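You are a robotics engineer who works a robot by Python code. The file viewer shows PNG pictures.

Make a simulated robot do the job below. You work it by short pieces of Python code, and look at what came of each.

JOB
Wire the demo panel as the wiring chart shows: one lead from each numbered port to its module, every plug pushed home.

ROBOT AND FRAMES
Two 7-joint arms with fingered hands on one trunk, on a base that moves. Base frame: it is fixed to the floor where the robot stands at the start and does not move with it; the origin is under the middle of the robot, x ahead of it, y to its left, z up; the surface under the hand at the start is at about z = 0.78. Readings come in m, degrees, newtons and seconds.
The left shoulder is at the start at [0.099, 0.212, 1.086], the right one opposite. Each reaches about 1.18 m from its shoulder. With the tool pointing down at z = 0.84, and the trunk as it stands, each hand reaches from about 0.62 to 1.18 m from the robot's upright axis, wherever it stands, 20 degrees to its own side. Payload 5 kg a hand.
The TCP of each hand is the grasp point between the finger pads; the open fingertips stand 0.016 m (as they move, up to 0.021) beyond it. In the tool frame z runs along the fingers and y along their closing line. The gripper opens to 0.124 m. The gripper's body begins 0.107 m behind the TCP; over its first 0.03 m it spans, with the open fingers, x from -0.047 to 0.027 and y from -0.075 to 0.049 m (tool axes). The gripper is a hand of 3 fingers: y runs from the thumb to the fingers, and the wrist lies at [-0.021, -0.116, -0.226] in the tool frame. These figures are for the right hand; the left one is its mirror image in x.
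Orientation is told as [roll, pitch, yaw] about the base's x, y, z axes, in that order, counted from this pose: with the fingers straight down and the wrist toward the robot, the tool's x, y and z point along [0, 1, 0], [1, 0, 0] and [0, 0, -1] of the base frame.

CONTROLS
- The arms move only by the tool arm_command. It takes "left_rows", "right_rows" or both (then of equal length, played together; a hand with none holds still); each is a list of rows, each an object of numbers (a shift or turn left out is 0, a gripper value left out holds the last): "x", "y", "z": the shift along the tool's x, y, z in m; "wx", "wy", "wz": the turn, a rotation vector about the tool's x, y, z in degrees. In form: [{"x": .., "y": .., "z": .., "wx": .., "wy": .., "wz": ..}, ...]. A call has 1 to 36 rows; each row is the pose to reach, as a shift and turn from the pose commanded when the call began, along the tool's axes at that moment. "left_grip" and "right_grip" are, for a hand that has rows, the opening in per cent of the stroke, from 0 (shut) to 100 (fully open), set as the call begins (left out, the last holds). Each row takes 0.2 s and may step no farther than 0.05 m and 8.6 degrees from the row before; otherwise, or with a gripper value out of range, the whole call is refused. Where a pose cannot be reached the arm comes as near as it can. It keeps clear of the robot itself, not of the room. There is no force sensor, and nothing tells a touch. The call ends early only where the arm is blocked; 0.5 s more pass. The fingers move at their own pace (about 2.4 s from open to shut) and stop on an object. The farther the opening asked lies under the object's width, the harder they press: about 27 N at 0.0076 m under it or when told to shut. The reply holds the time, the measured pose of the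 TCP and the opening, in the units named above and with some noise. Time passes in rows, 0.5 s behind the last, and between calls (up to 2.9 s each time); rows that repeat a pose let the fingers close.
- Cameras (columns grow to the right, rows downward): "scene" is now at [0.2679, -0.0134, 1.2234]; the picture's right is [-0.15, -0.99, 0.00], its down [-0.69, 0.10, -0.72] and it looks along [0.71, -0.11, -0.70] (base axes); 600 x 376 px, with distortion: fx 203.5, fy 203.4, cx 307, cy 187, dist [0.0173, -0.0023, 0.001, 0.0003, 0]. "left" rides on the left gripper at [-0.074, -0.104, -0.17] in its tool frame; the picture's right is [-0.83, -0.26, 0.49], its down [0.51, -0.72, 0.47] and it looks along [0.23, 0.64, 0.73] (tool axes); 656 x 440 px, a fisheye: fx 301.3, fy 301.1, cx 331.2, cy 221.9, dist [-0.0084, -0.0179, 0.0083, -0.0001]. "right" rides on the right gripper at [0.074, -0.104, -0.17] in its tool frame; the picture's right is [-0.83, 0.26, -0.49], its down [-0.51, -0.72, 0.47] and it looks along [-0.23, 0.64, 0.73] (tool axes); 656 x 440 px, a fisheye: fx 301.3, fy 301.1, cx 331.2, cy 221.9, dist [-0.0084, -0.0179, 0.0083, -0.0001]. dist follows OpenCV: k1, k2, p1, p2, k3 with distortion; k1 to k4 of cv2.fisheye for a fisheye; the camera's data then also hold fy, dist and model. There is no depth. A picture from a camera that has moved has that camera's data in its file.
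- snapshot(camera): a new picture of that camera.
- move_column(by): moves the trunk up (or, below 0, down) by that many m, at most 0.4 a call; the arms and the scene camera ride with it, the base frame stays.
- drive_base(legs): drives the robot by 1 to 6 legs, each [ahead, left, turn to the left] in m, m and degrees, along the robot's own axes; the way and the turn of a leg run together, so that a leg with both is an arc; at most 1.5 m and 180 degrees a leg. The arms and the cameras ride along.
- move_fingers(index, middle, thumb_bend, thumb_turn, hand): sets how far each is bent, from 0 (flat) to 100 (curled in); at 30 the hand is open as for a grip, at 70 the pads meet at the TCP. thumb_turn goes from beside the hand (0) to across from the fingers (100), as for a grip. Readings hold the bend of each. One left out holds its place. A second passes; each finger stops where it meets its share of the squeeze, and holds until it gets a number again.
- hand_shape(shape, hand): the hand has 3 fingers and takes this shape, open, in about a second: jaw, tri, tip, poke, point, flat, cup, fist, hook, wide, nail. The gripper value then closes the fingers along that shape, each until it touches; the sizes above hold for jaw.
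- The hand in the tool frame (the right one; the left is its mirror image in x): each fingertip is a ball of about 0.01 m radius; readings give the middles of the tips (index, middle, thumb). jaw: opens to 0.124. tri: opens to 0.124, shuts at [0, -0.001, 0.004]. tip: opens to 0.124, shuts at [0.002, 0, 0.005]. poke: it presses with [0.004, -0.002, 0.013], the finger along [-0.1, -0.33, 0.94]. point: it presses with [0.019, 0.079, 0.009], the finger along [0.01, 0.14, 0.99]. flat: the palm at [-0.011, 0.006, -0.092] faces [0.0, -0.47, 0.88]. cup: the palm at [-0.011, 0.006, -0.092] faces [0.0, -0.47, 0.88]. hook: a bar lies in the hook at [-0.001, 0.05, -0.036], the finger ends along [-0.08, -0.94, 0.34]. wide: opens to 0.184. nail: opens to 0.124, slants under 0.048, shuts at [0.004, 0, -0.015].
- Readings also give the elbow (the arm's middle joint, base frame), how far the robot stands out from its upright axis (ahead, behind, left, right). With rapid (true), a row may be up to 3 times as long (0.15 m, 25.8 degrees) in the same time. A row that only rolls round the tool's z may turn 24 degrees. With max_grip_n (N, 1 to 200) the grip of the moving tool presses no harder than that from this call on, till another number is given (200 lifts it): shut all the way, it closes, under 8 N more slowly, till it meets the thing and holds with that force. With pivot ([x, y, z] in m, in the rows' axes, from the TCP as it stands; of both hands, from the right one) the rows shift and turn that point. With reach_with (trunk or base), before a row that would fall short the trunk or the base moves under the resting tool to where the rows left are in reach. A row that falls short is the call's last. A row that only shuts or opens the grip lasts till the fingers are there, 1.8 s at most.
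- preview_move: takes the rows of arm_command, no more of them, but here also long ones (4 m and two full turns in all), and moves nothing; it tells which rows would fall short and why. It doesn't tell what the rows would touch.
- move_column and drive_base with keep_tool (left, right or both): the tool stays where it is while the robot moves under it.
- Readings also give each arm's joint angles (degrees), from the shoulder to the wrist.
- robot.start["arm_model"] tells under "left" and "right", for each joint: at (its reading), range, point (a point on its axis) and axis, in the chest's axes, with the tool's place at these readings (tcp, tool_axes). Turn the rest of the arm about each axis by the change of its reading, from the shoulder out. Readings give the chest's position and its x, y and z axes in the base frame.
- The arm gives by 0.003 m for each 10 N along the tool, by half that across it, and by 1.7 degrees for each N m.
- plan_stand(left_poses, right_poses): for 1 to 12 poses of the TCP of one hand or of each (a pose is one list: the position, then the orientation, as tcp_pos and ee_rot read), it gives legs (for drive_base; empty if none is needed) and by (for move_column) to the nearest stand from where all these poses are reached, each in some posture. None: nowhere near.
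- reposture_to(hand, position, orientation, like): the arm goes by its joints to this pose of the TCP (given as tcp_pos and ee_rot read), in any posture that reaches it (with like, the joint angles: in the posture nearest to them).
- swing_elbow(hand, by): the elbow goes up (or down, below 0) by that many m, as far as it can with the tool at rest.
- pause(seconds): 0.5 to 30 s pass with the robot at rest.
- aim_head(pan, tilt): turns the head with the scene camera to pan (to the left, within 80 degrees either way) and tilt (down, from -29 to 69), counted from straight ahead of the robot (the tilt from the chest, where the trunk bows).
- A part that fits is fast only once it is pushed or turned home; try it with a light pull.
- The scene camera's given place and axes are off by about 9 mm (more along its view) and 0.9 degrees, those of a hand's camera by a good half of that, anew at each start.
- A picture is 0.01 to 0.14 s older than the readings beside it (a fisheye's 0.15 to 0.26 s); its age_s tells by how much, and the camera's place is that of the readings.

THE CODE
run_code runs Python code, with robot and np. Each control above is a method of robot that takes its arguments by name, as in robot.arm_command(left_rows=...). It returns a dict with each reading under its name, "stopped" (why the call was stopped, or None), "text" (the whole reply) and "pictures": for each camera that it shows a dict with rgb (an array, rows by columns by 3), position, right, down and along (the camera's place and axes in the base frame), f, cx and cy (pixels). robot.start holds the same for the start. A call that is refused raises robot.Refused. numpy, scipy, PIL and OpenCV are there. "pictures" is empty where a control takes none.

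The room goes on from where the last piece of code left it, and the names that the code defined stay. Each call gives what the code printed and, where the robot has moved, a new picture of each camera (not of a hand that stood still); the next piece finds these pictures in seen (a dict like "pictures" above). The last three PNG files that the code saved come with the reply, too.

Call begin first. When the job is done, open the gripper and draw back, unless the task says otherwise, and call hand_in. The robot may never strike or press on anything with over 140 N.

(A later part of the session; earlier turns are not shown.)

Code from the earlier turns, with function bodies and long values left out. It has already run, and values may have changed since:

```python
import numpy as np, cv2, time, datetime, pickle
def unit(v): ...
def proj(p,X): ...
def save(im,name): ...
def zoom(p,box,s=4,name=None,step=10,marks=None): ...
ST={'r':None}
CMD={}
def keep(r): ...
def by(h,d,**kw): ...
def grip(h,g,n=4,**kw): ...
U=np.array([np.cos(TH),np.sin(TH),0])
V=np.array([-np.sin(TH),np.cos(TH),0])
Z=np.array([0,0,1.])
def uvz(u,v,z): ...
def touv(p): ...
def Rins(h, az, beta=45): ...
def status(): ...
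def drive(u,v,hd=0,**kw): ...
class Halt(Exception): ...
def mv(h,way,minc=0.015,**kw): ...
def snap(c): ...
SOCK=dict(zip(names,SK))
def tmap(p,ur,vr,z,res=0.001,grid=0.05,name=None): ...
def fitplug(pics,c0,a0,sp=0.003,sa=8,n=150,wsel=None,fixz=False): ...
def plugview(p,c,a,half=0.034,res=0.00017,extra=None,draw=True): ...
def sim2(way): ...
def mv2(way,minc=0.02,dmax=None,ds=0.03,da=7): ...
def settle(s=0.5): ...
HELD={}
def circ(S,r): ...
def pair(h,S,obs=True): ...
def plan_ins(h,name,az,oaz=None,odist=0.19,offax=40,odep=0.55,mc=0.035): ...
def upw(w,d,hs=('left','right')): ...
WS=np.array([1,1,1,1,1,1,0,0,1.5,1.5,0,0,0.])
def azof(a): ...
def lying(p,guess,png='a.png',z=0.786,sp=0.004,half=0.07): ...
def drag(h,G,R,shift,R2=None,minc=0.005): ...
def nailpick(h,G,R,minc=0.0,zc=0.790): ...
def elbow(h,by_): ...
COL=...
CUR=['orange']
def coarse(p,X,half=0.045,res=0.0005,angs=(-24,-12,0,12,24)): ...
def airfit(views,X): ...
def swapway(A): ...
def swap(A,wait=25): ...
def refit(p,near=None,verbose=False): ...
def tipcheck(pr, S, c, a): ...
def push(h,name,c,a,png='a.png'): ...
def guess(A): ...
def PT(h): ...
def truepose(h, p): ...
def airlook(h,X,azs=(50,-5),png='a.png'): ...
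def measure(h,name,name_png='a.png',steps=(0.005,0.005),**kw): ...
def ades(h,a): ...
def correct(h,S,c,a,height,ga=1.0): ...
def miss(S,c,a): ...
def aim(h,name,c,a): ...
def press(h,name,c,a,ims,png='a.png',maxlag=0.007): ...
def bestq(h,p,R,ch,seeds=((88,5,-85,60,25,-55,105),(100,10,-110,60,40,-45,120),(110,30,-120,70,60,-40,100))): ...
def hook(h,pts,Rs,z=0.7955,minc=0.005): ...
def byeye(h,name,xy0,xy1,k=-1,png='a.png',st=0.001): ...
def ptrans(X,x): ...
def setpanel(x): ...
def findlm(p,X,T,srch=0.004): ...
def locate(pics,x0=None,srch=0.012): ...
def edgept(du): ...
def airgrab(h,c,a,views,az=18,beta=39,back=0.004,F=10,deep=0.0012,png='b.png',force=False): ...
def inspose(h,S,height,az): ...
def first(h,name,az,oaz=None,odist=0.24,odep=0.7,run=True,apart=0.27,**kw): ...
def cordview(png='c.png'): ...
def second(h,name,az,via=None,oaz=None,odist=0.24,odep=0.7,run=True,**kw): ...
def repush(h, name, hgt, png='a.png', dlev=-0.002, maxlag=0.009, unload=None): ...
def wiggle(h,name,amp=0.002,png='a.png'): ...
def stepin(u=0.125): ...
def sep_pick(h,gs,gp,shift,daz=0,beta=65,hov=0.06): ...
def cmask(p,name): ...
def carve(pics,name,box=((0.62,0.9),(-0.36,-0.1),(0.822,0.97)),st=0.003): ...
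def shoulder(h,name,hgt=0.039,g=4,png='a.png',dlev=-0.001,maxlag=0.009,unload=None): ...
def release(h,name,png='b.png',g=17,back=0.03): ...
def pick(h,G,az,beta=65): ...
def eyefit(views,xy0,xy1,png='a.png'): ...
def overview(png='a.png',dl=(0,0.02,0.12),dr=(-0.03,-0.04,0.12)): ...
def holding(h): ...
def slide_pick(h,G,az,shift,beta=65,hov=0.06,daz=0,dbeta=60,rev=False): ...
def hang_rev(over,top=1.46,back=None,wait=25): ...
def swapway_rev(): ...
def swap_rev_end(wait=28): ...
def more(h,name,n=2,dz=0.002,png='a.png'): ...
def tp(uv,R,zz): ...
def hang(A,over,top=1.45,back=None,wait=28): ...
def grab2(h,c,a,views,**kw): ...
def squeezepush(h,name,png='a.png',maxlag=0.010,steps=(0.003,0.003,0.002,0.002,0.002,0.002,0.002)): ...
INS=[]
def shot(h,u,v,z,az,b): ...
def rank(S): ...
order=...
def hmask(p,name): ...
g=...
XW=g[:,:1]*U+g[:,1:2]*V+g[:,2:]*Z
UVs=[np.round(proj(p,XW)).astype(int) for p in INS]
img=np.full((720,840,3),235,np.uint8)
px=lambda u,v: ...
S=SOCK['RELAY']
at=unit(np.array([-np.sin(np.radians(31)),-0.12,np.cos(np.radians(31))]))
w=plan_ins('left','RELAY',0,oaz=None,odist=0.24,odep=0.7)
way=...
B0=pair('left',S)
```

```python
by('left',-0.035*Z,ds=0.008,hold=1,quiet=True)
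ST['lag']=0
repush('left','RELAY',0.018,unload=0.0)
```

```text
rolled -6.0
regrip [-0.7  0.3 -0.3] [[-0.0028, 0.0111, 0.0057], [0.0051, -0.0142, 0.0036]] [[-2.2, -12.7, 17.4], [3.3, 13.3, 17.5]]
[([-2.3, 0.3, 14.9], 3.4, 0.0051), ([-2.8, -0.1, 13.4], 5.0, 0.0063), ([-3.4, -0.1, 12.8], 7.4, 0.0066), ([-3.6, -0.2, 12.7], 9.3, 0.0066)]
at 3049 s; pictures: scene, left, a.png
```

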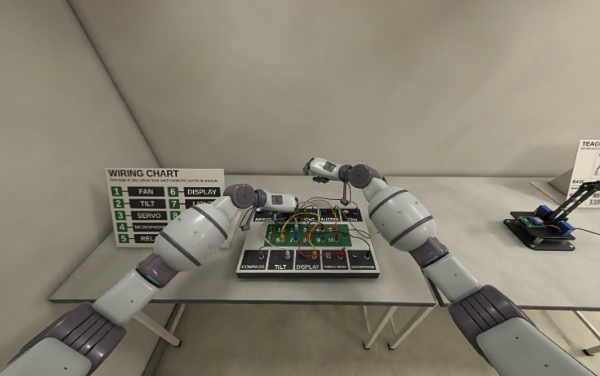

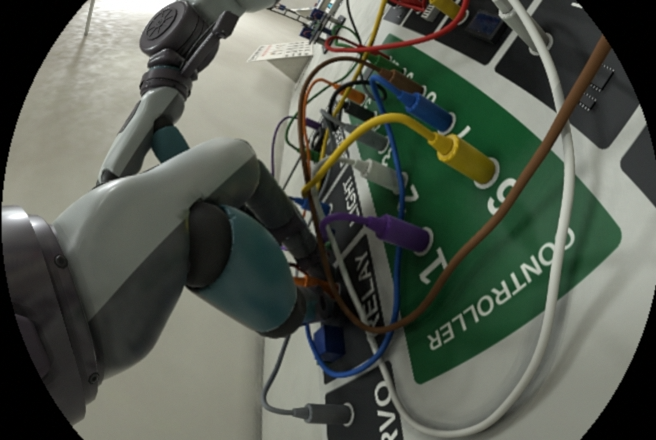

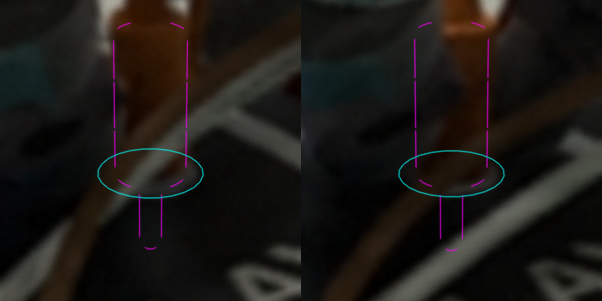

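```python
by('left',(ST['lag']-0.004)*Z,hold=1,quiet=True)
grip('left',16,n=3,quiet=True,max_grip_n=200)
by('left',0.022*Z-0.004*U,ds=0.006,quiet=True)
by('left',0.03*Z-0.012*U,ds=0.008,hold=1,quiet=True)
mid=snap('right')['rgb']
mv('left',(w['left'][0]+0.035*Z,w['left'][1]),ds=0.008,da=3,hold=1,quiet=True,minc=0.01)
B1=pair('left',S)
save(np.hstack([plugview(p,S+0.013*Z,-Z,0.022,0.00014,extra=[circ(S,0.0085)]) for p in (B0[0],B1[0],B0[1],B1[1])]),'a.png'); save(mid,'b.png')
for B in (B0,B1):
    c,a,s=fitplug(B,S+0.013*Z,-Z,sp=0.0007,sa=2,wsel=WS); print((touv(c-S)*1000).round(1),touv(a).round(3),round(s,1))
```

```text
[-1.  -0.  14.2] [-0.008 -0.017 -1.   ] 3.5
[-0.9  0.3 13.7] [-0.006 -0.045 -0.999] 3.4
at 3057 s; pictures: scene, left, a.png, b.png
```

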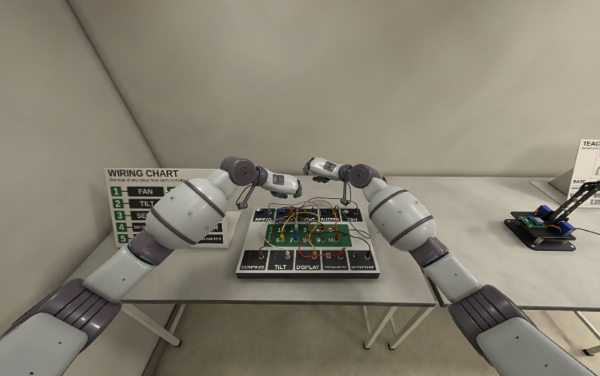

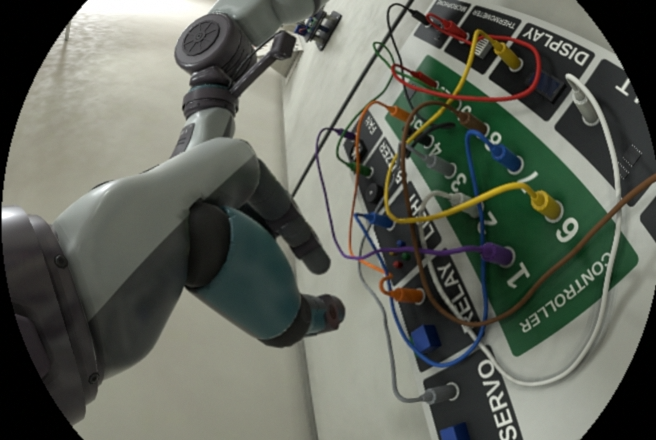

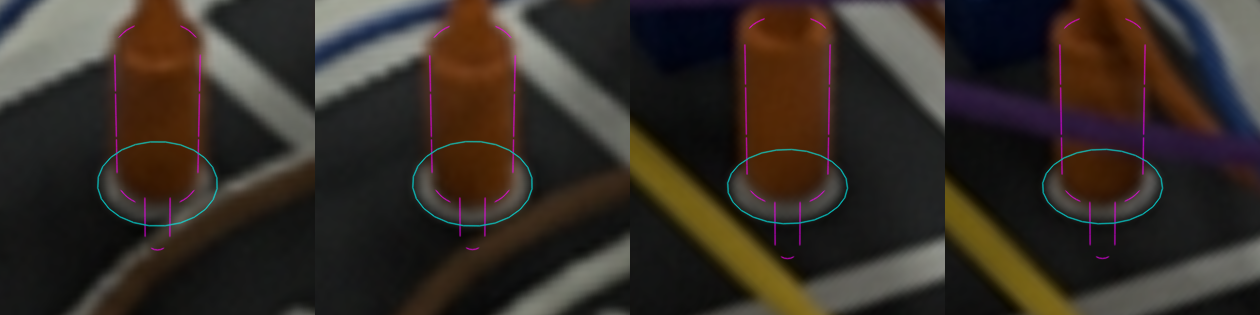

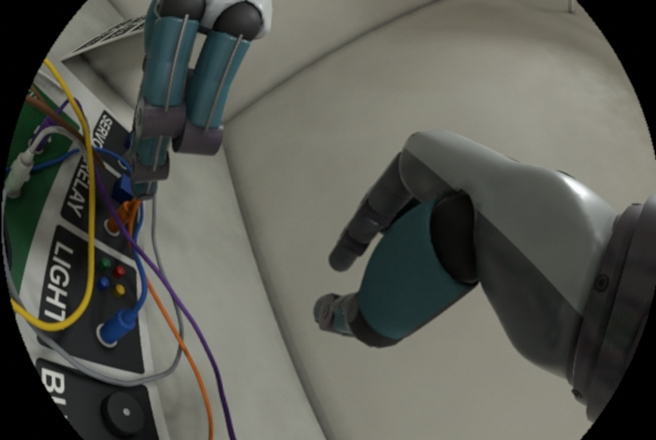

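```python
rows=[]
P2=[snap('left'),snap('right')]
for n in ('RELAY','SERVO','LIGHT'):
    S=SOCK[n]; pp=[refit(p,S) for p in P2]
    c,a,s=fitplug(pp,S+0.013*Z,-Z,sp=0.0007,sa=2,wsel=WS); print(n,(touv(c-S)*1000).round(1),touv(a).round(3),round(s,1))
    rows.append(np.vstack([(255*(plugview(p,S+0.012*Z,-Z,0.02,0.0001,draw=False)/255.)**0.7).astype(np.uint8) for p in pp]))
save(np.hstack(rows),'a.png')
```

```text
RELAY [-0.9  0.3 13.7] [-0.005 -0.043 -0.999] 3.4
SERVO [-0.1 -0.2 13.4] [-0.012 -0.017 -1.   ] 3.3
LIGHT [-0.  -0.2 12.8] [-0.022  0.002 -1.   ] 4.0
at 3057 s; pictures: a.png
```

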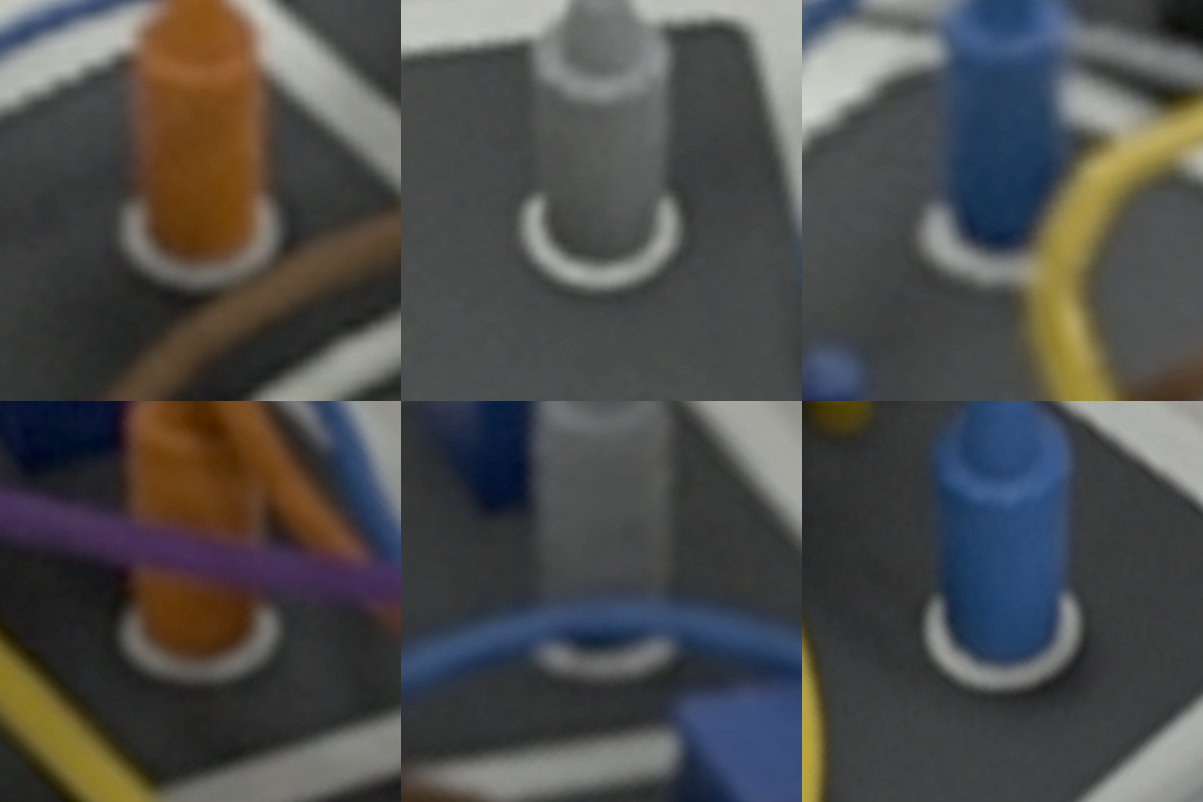

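```python
INS_old=INS; INS=[refit(p) for p in P2]
def shot(h,u,v,z,az,b):
    try:
        mv(h,(uvz(u,v,z),Rins(h,az,b)),quiet=True,minc=0.025,hold=1); settle(0.7); p=refit(snap(h)); INS.append(p); print(h,touv(p['position']).round(3))
    except Halt as e: print('skip',h,u,v,e)
mv('left',[(CMD['left'][0]+0.1*Z,CMD['left'][1]),(uvz(0.64,0.10,1.18),Rins('left',-15,45))],quiet=True,minc=0.01)
for P in [(0.84,-0.26,0.955,10,52),(0.82,-0.37,0.95,20,52),(0.76,-0.32,0.955,10,52),(0.76,-0.21,0.96,5,52),(0.76,-0.10,0.96,0,52),(0.68,-0.10,0.96,0,52),(0.68,-0.22,0.96,0,52),(0.66,-0.35,0.955,10,52),(0.59,-0.32,0.95,5,50),(0.59,-0.18,0.955,0,50),(0.60,-0.04,0.955,0,50)]: shot('right',*P)
mv('right',[(CMD['right'][0]+0.1*Z,CMD['right'][1]),(uvz(0.68,-0.42,1.13),Rins('right',15,35))],quiet=True,minc=0.01)
mv('left',(uvz(0.62,0.04,1.05),Rins('left',-5,48)),quiet=True,minc=0.01)
for P in [(0.60,0.04,0.955,0,50),(0.69,0.0,0.96,0,52),(0.75,-0.06,0.965,0,52),(0.74,-0.16,0.97,-5,50),(0.66,-0.12,0.97,-5,50),(0.60,-0.22,0.965,-8,48)]: shot('left',*P)
mv('left',[(CMD['left'][0]+0.1*Z,CMD['left'][1]),(uvz(0.6,0.08,1.2),Rins('left',-15,45))],quiet=True,minc=0.01)
```

```text
right [ 0.68  -0.394  1.001]
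right [ 0.685 -0.53   0.994]
right [ 0.6   -0.454  1.   ]
right [ 0.589 -0.331  1.005]
right [ 0.58  -0.205  1.007]
right [ 0.501 -0.204  1.005]
right [ 0.499 -0.326  1.005]
right [ 0.498 -0.483  1.001]
right [ 0.419 -0.442  1.   ]
right [ 0.408 -0.286  1.004]
right [ 0.421 -0.145  1.004]
Traceback (most recent call last):
  File "code250", line 8, in <module>
    mv('right',[(CMD['right'][0]+0.1*Z,CMD['right'][1]),(uvz(0.68,-0.42,1.13),Rins('right',15,35))],quiet=True,minc=0.01)
    ~~^^^^^^^^^^^^^^^^^^^^^^^^^^^^^^^^^^^^^^^^^^^^^^^^^^^^^^^^^^^^^^^^^^^^^^^^^^^^^^^^^^^^^^^^^^^^^^^^^^^^^^^^^^^^^^^^^^^
Halt: {'clear': 0.008, 'what': 'camself:cam', 'ikerr': np.float64(0.0), 'jm': 16, 'q': array([ 66.,  52., -21., 102.,  97., -83., -83.])}
at 3082 s; pictures: scene, right, left
```

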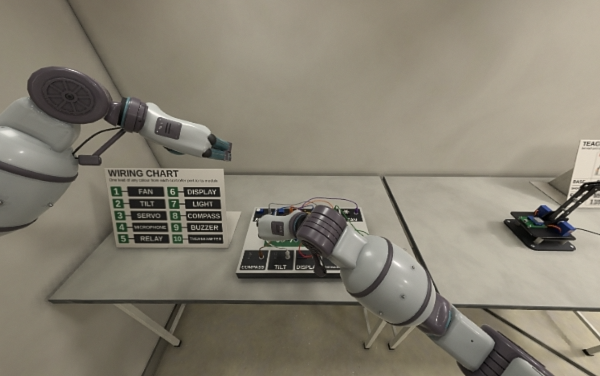

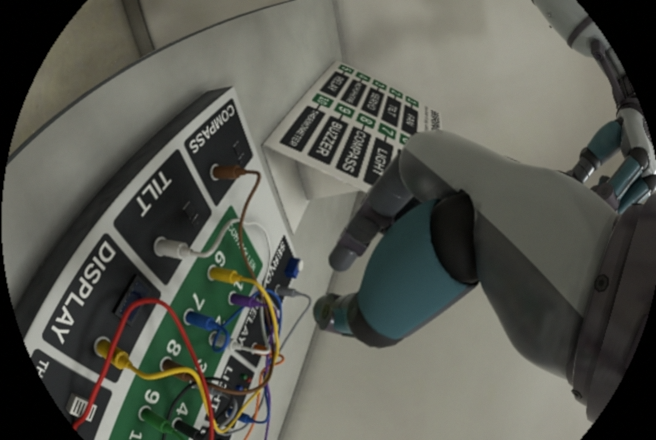

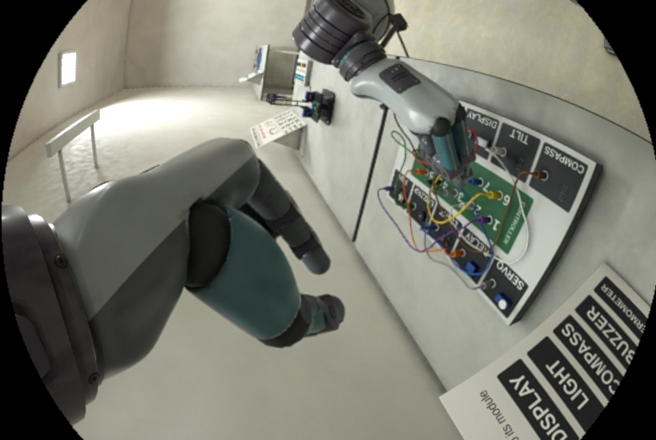

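```python
cols=[]
for n in order:
    S=SOCK[n]; ids=rank(S)[:4]; pics=[refit(INS[i],S) for i in ids]
    c,a,s=fitplug(pics,S+0.0135*Z,-Z,sp=0.0008,sa=1.5,wsel=WS,n=120)
    print(n,(touv(c-S)*1000).round(1),round(s,1),end=' | ')
    ims=[(255*(plugview(p,S+0.003*Z,-Z,0.012,0.00016,draw=False)/255.)**0.7).astype(np.uint8) for p in pics]
    cv2.putText(ims[0],n,(3,14),0,0.5,(0,255,255),1); cols.append(np.vstack(ims))
save(np.hstack(cols[:10]),'a.png'); save(np.hstack(cols[10:]),'b.png')
```

```text
1 [-0.1 -0.2 13. ] 3.8 | FAN [-0.4 -0.6 13.5] 3.5 | 2 [-0.1 -0.8 10.2] 3.3 | TILT [-0.6 -1.2 10.9] 4.5 | 3 [-0.1 -1.3 11.7] 2.6 | SERVO [-0.1 -0.2 13.6] 3.1 | 4 [-0.2 -0.2 13.7] 4.6 | MIC [ 0.1 -0.1 12.5] 4.3 | 5 [ 0.  -1.1 10.8] 3.9 | RELAY [-0.9  0.  14. ] 3.2 | 6 [-0.1 -0.4 13.7] 4.0 | DISPLAY [-0.3 -1.1 11.1] 3.9 | 7 [-0.2 -0.2 13.2] 3.4 | LIGHT [-0.3 -0.4 14.3] 3.6 | 8 [-0.1 -0.  12.8] 4.0 | COMPASS [-0.7 -0.4 14.1] 2.9 | 9 [-0.3 -0.3 12.6] 3.6 | BUZZER [-0.3 -0.6 13.6] 3.2 | 10 [-0.1 -0.  13.1] 4.6 | THERMO [-0.1 -0.4 13.6] 3.7 |
at 3082 s; pictures: a.png, b.png
```

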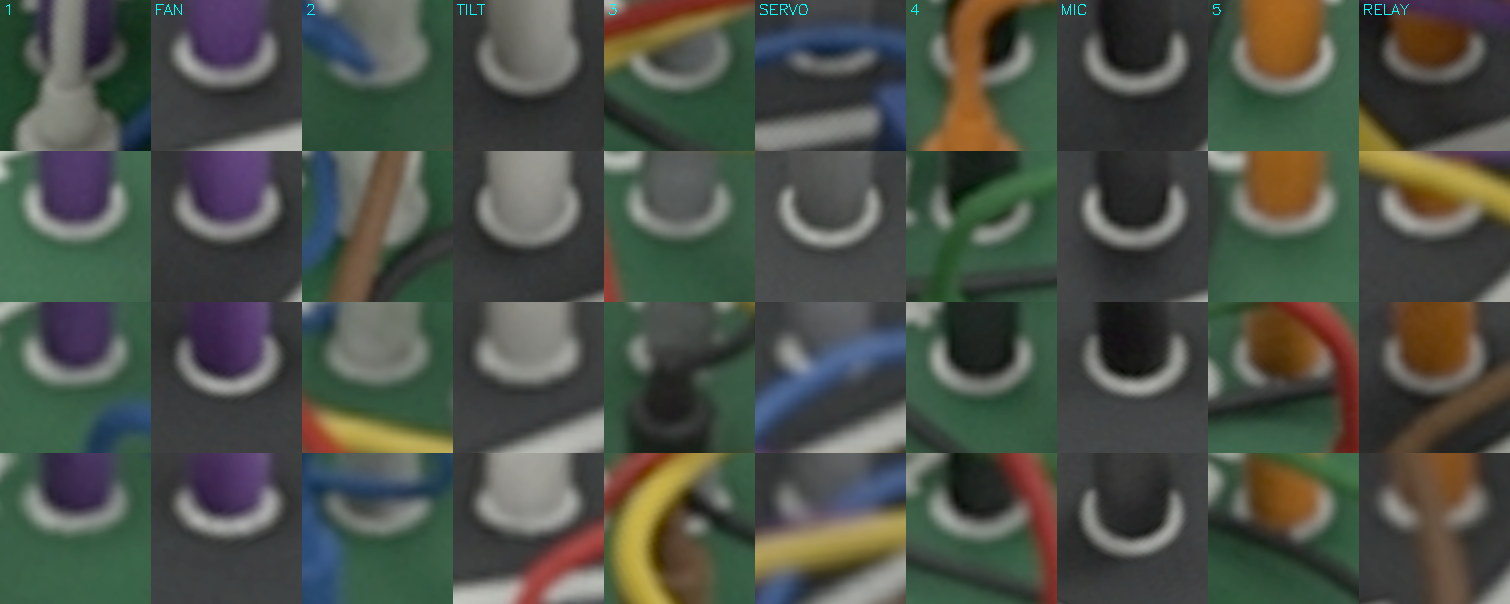

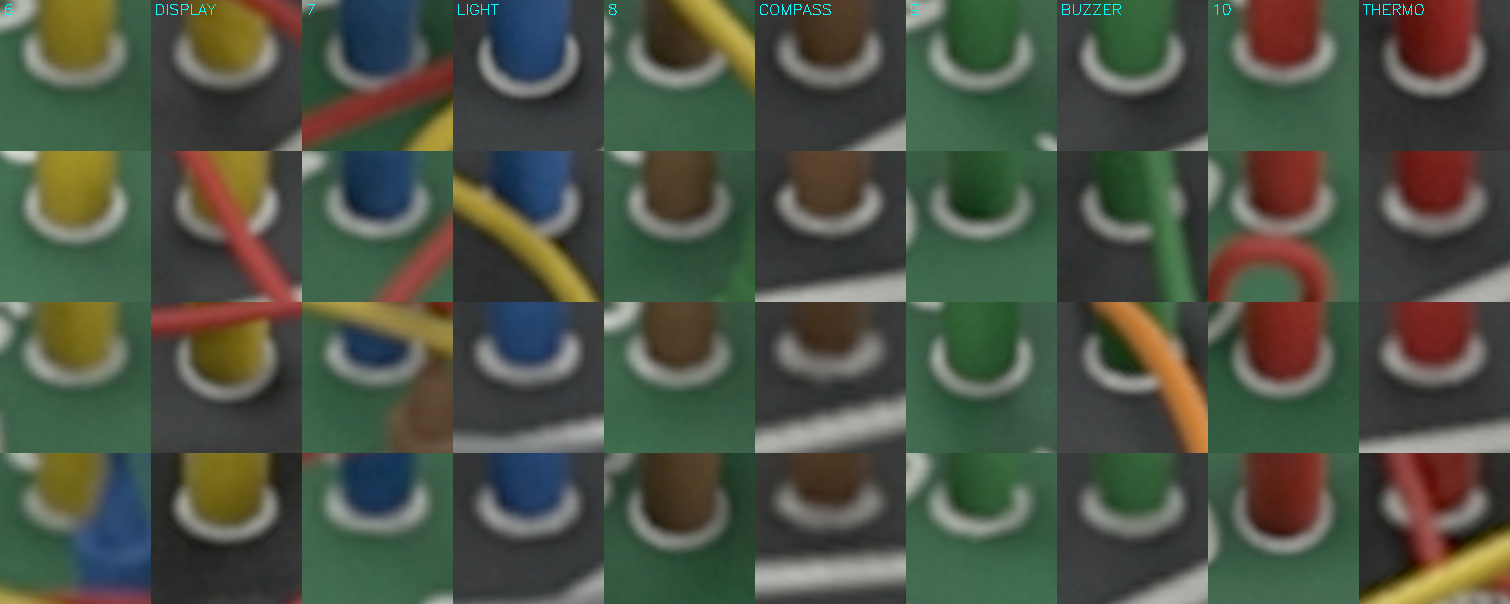

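```python
mv('right',[(CMD['right'][0]+0.1*Z,CMD['right'][1]),(uvz(0.70,-0.30,1.13),Rins('right',0,40))],quiet=True,minc=0.01)
for h in ('left','right'):
    keep(robot.hand_shape(shape='jaw',hand=h)); grip(h,100,n=8,quiet=True,max_grip_n=200)
A,B=snap('left'),snap('right'); locate([A,B])
tmap(refit(B),(0.47,0.9),(-0.42,0.15),0.82,0.0006,grid=0,name='a.png')
drive(-0.30,-0.116,0); settle(3); status(); print(ST['r']['left_width'],ST['r']['right_width'])
ps=snap('scene'); p0=robot.start['pictures']['scene']
save(np.vstack([tmap(p,(0.4,1.1),(-1.3,0.72),0.79,0.0016,grid=0.1) for p in (p0,ps)]),'b.png')
```

```text
panel moved [-1.13  9.43  0.68] n 62 rms 0.69
base [-0.304 -0.119 -0.4  ]
left [0.372 0.103 1.18 ] [ 66.4  57.6 -24.1 117.9  95.3 -68.6 -74.8] {'camself': (0.03, 'cam')}
right [ 0.432 -0.3    1.13 ] [ 66.3  42.5 -24.8 114.   71.7 -75.6 -58.5] {'camself': (0.027, 'cam')}
0.1184 0.1161
at 3101 s; pictures: scene, right, left, a.png, b.png
```

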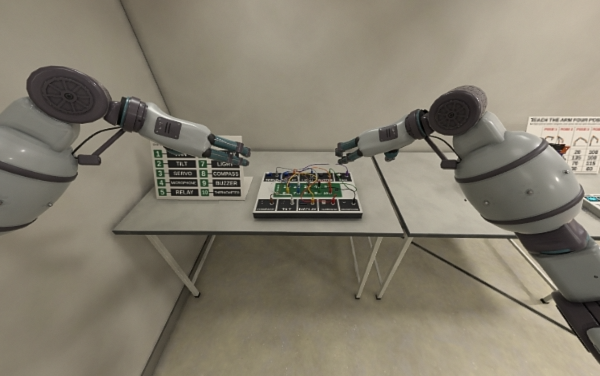

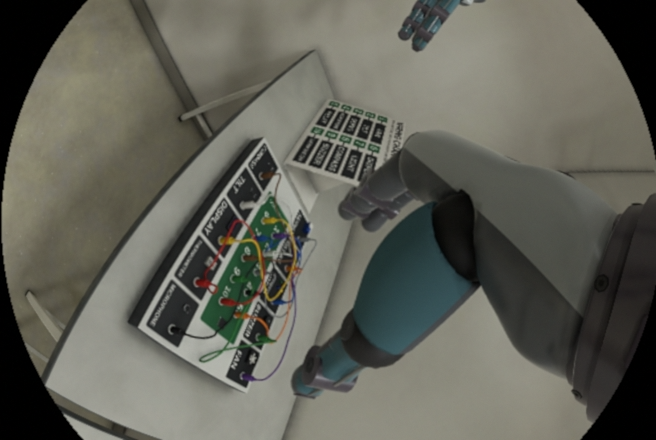

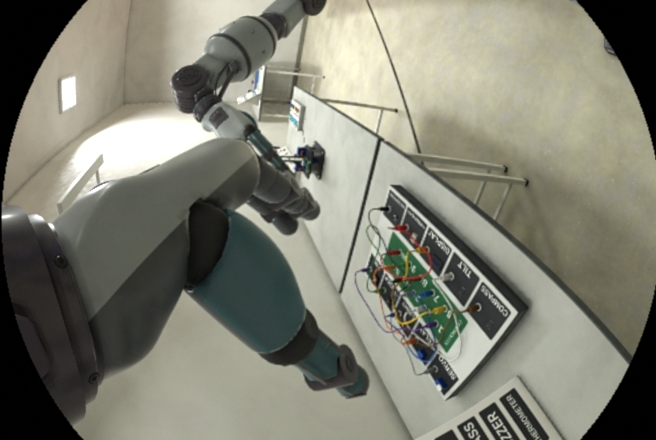

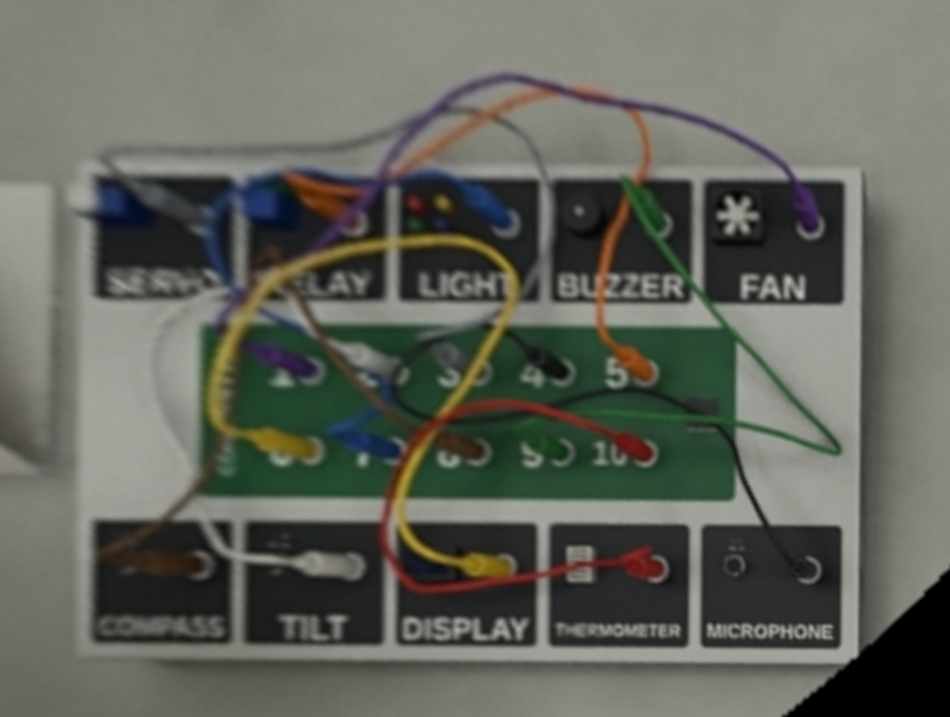

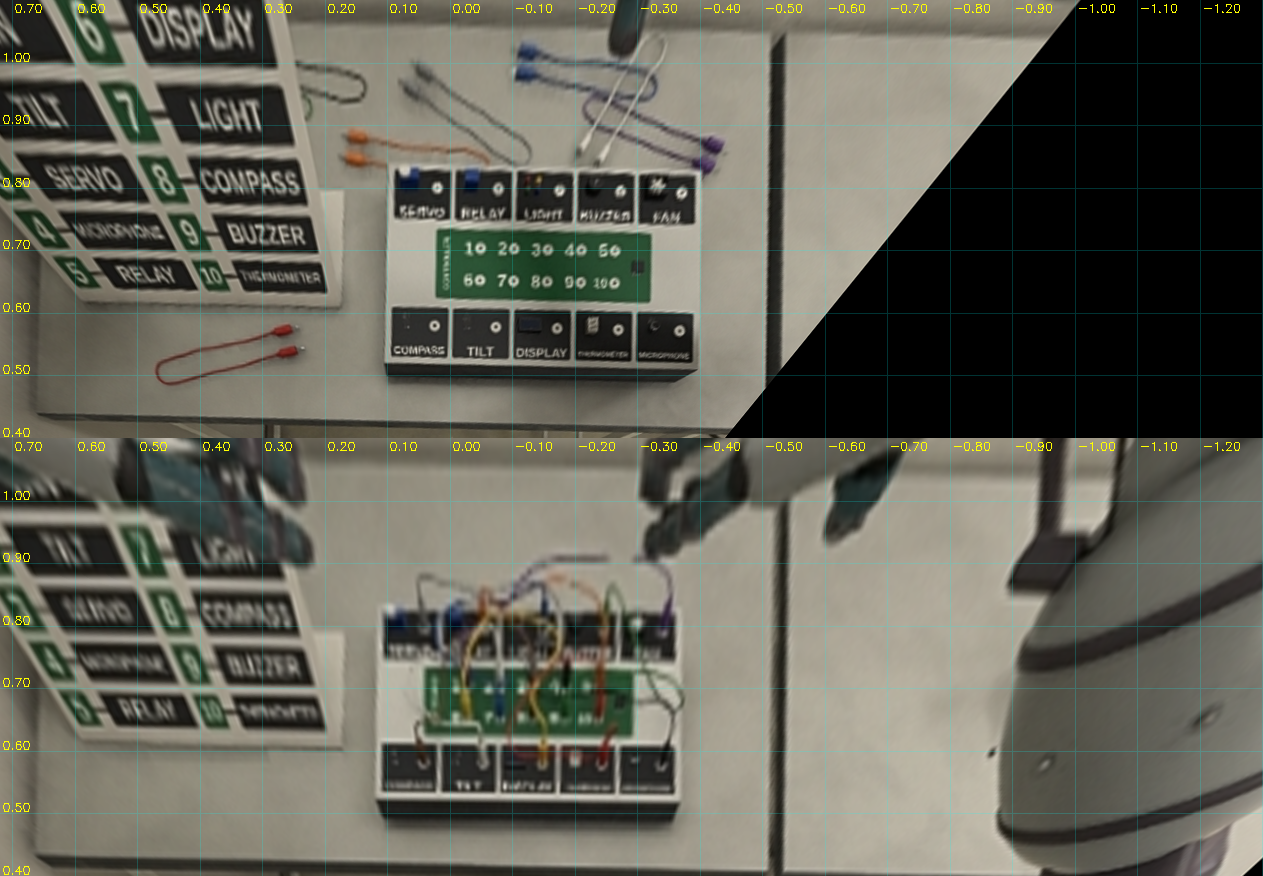

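Request:
hand_in()

```text
Handed in.
```

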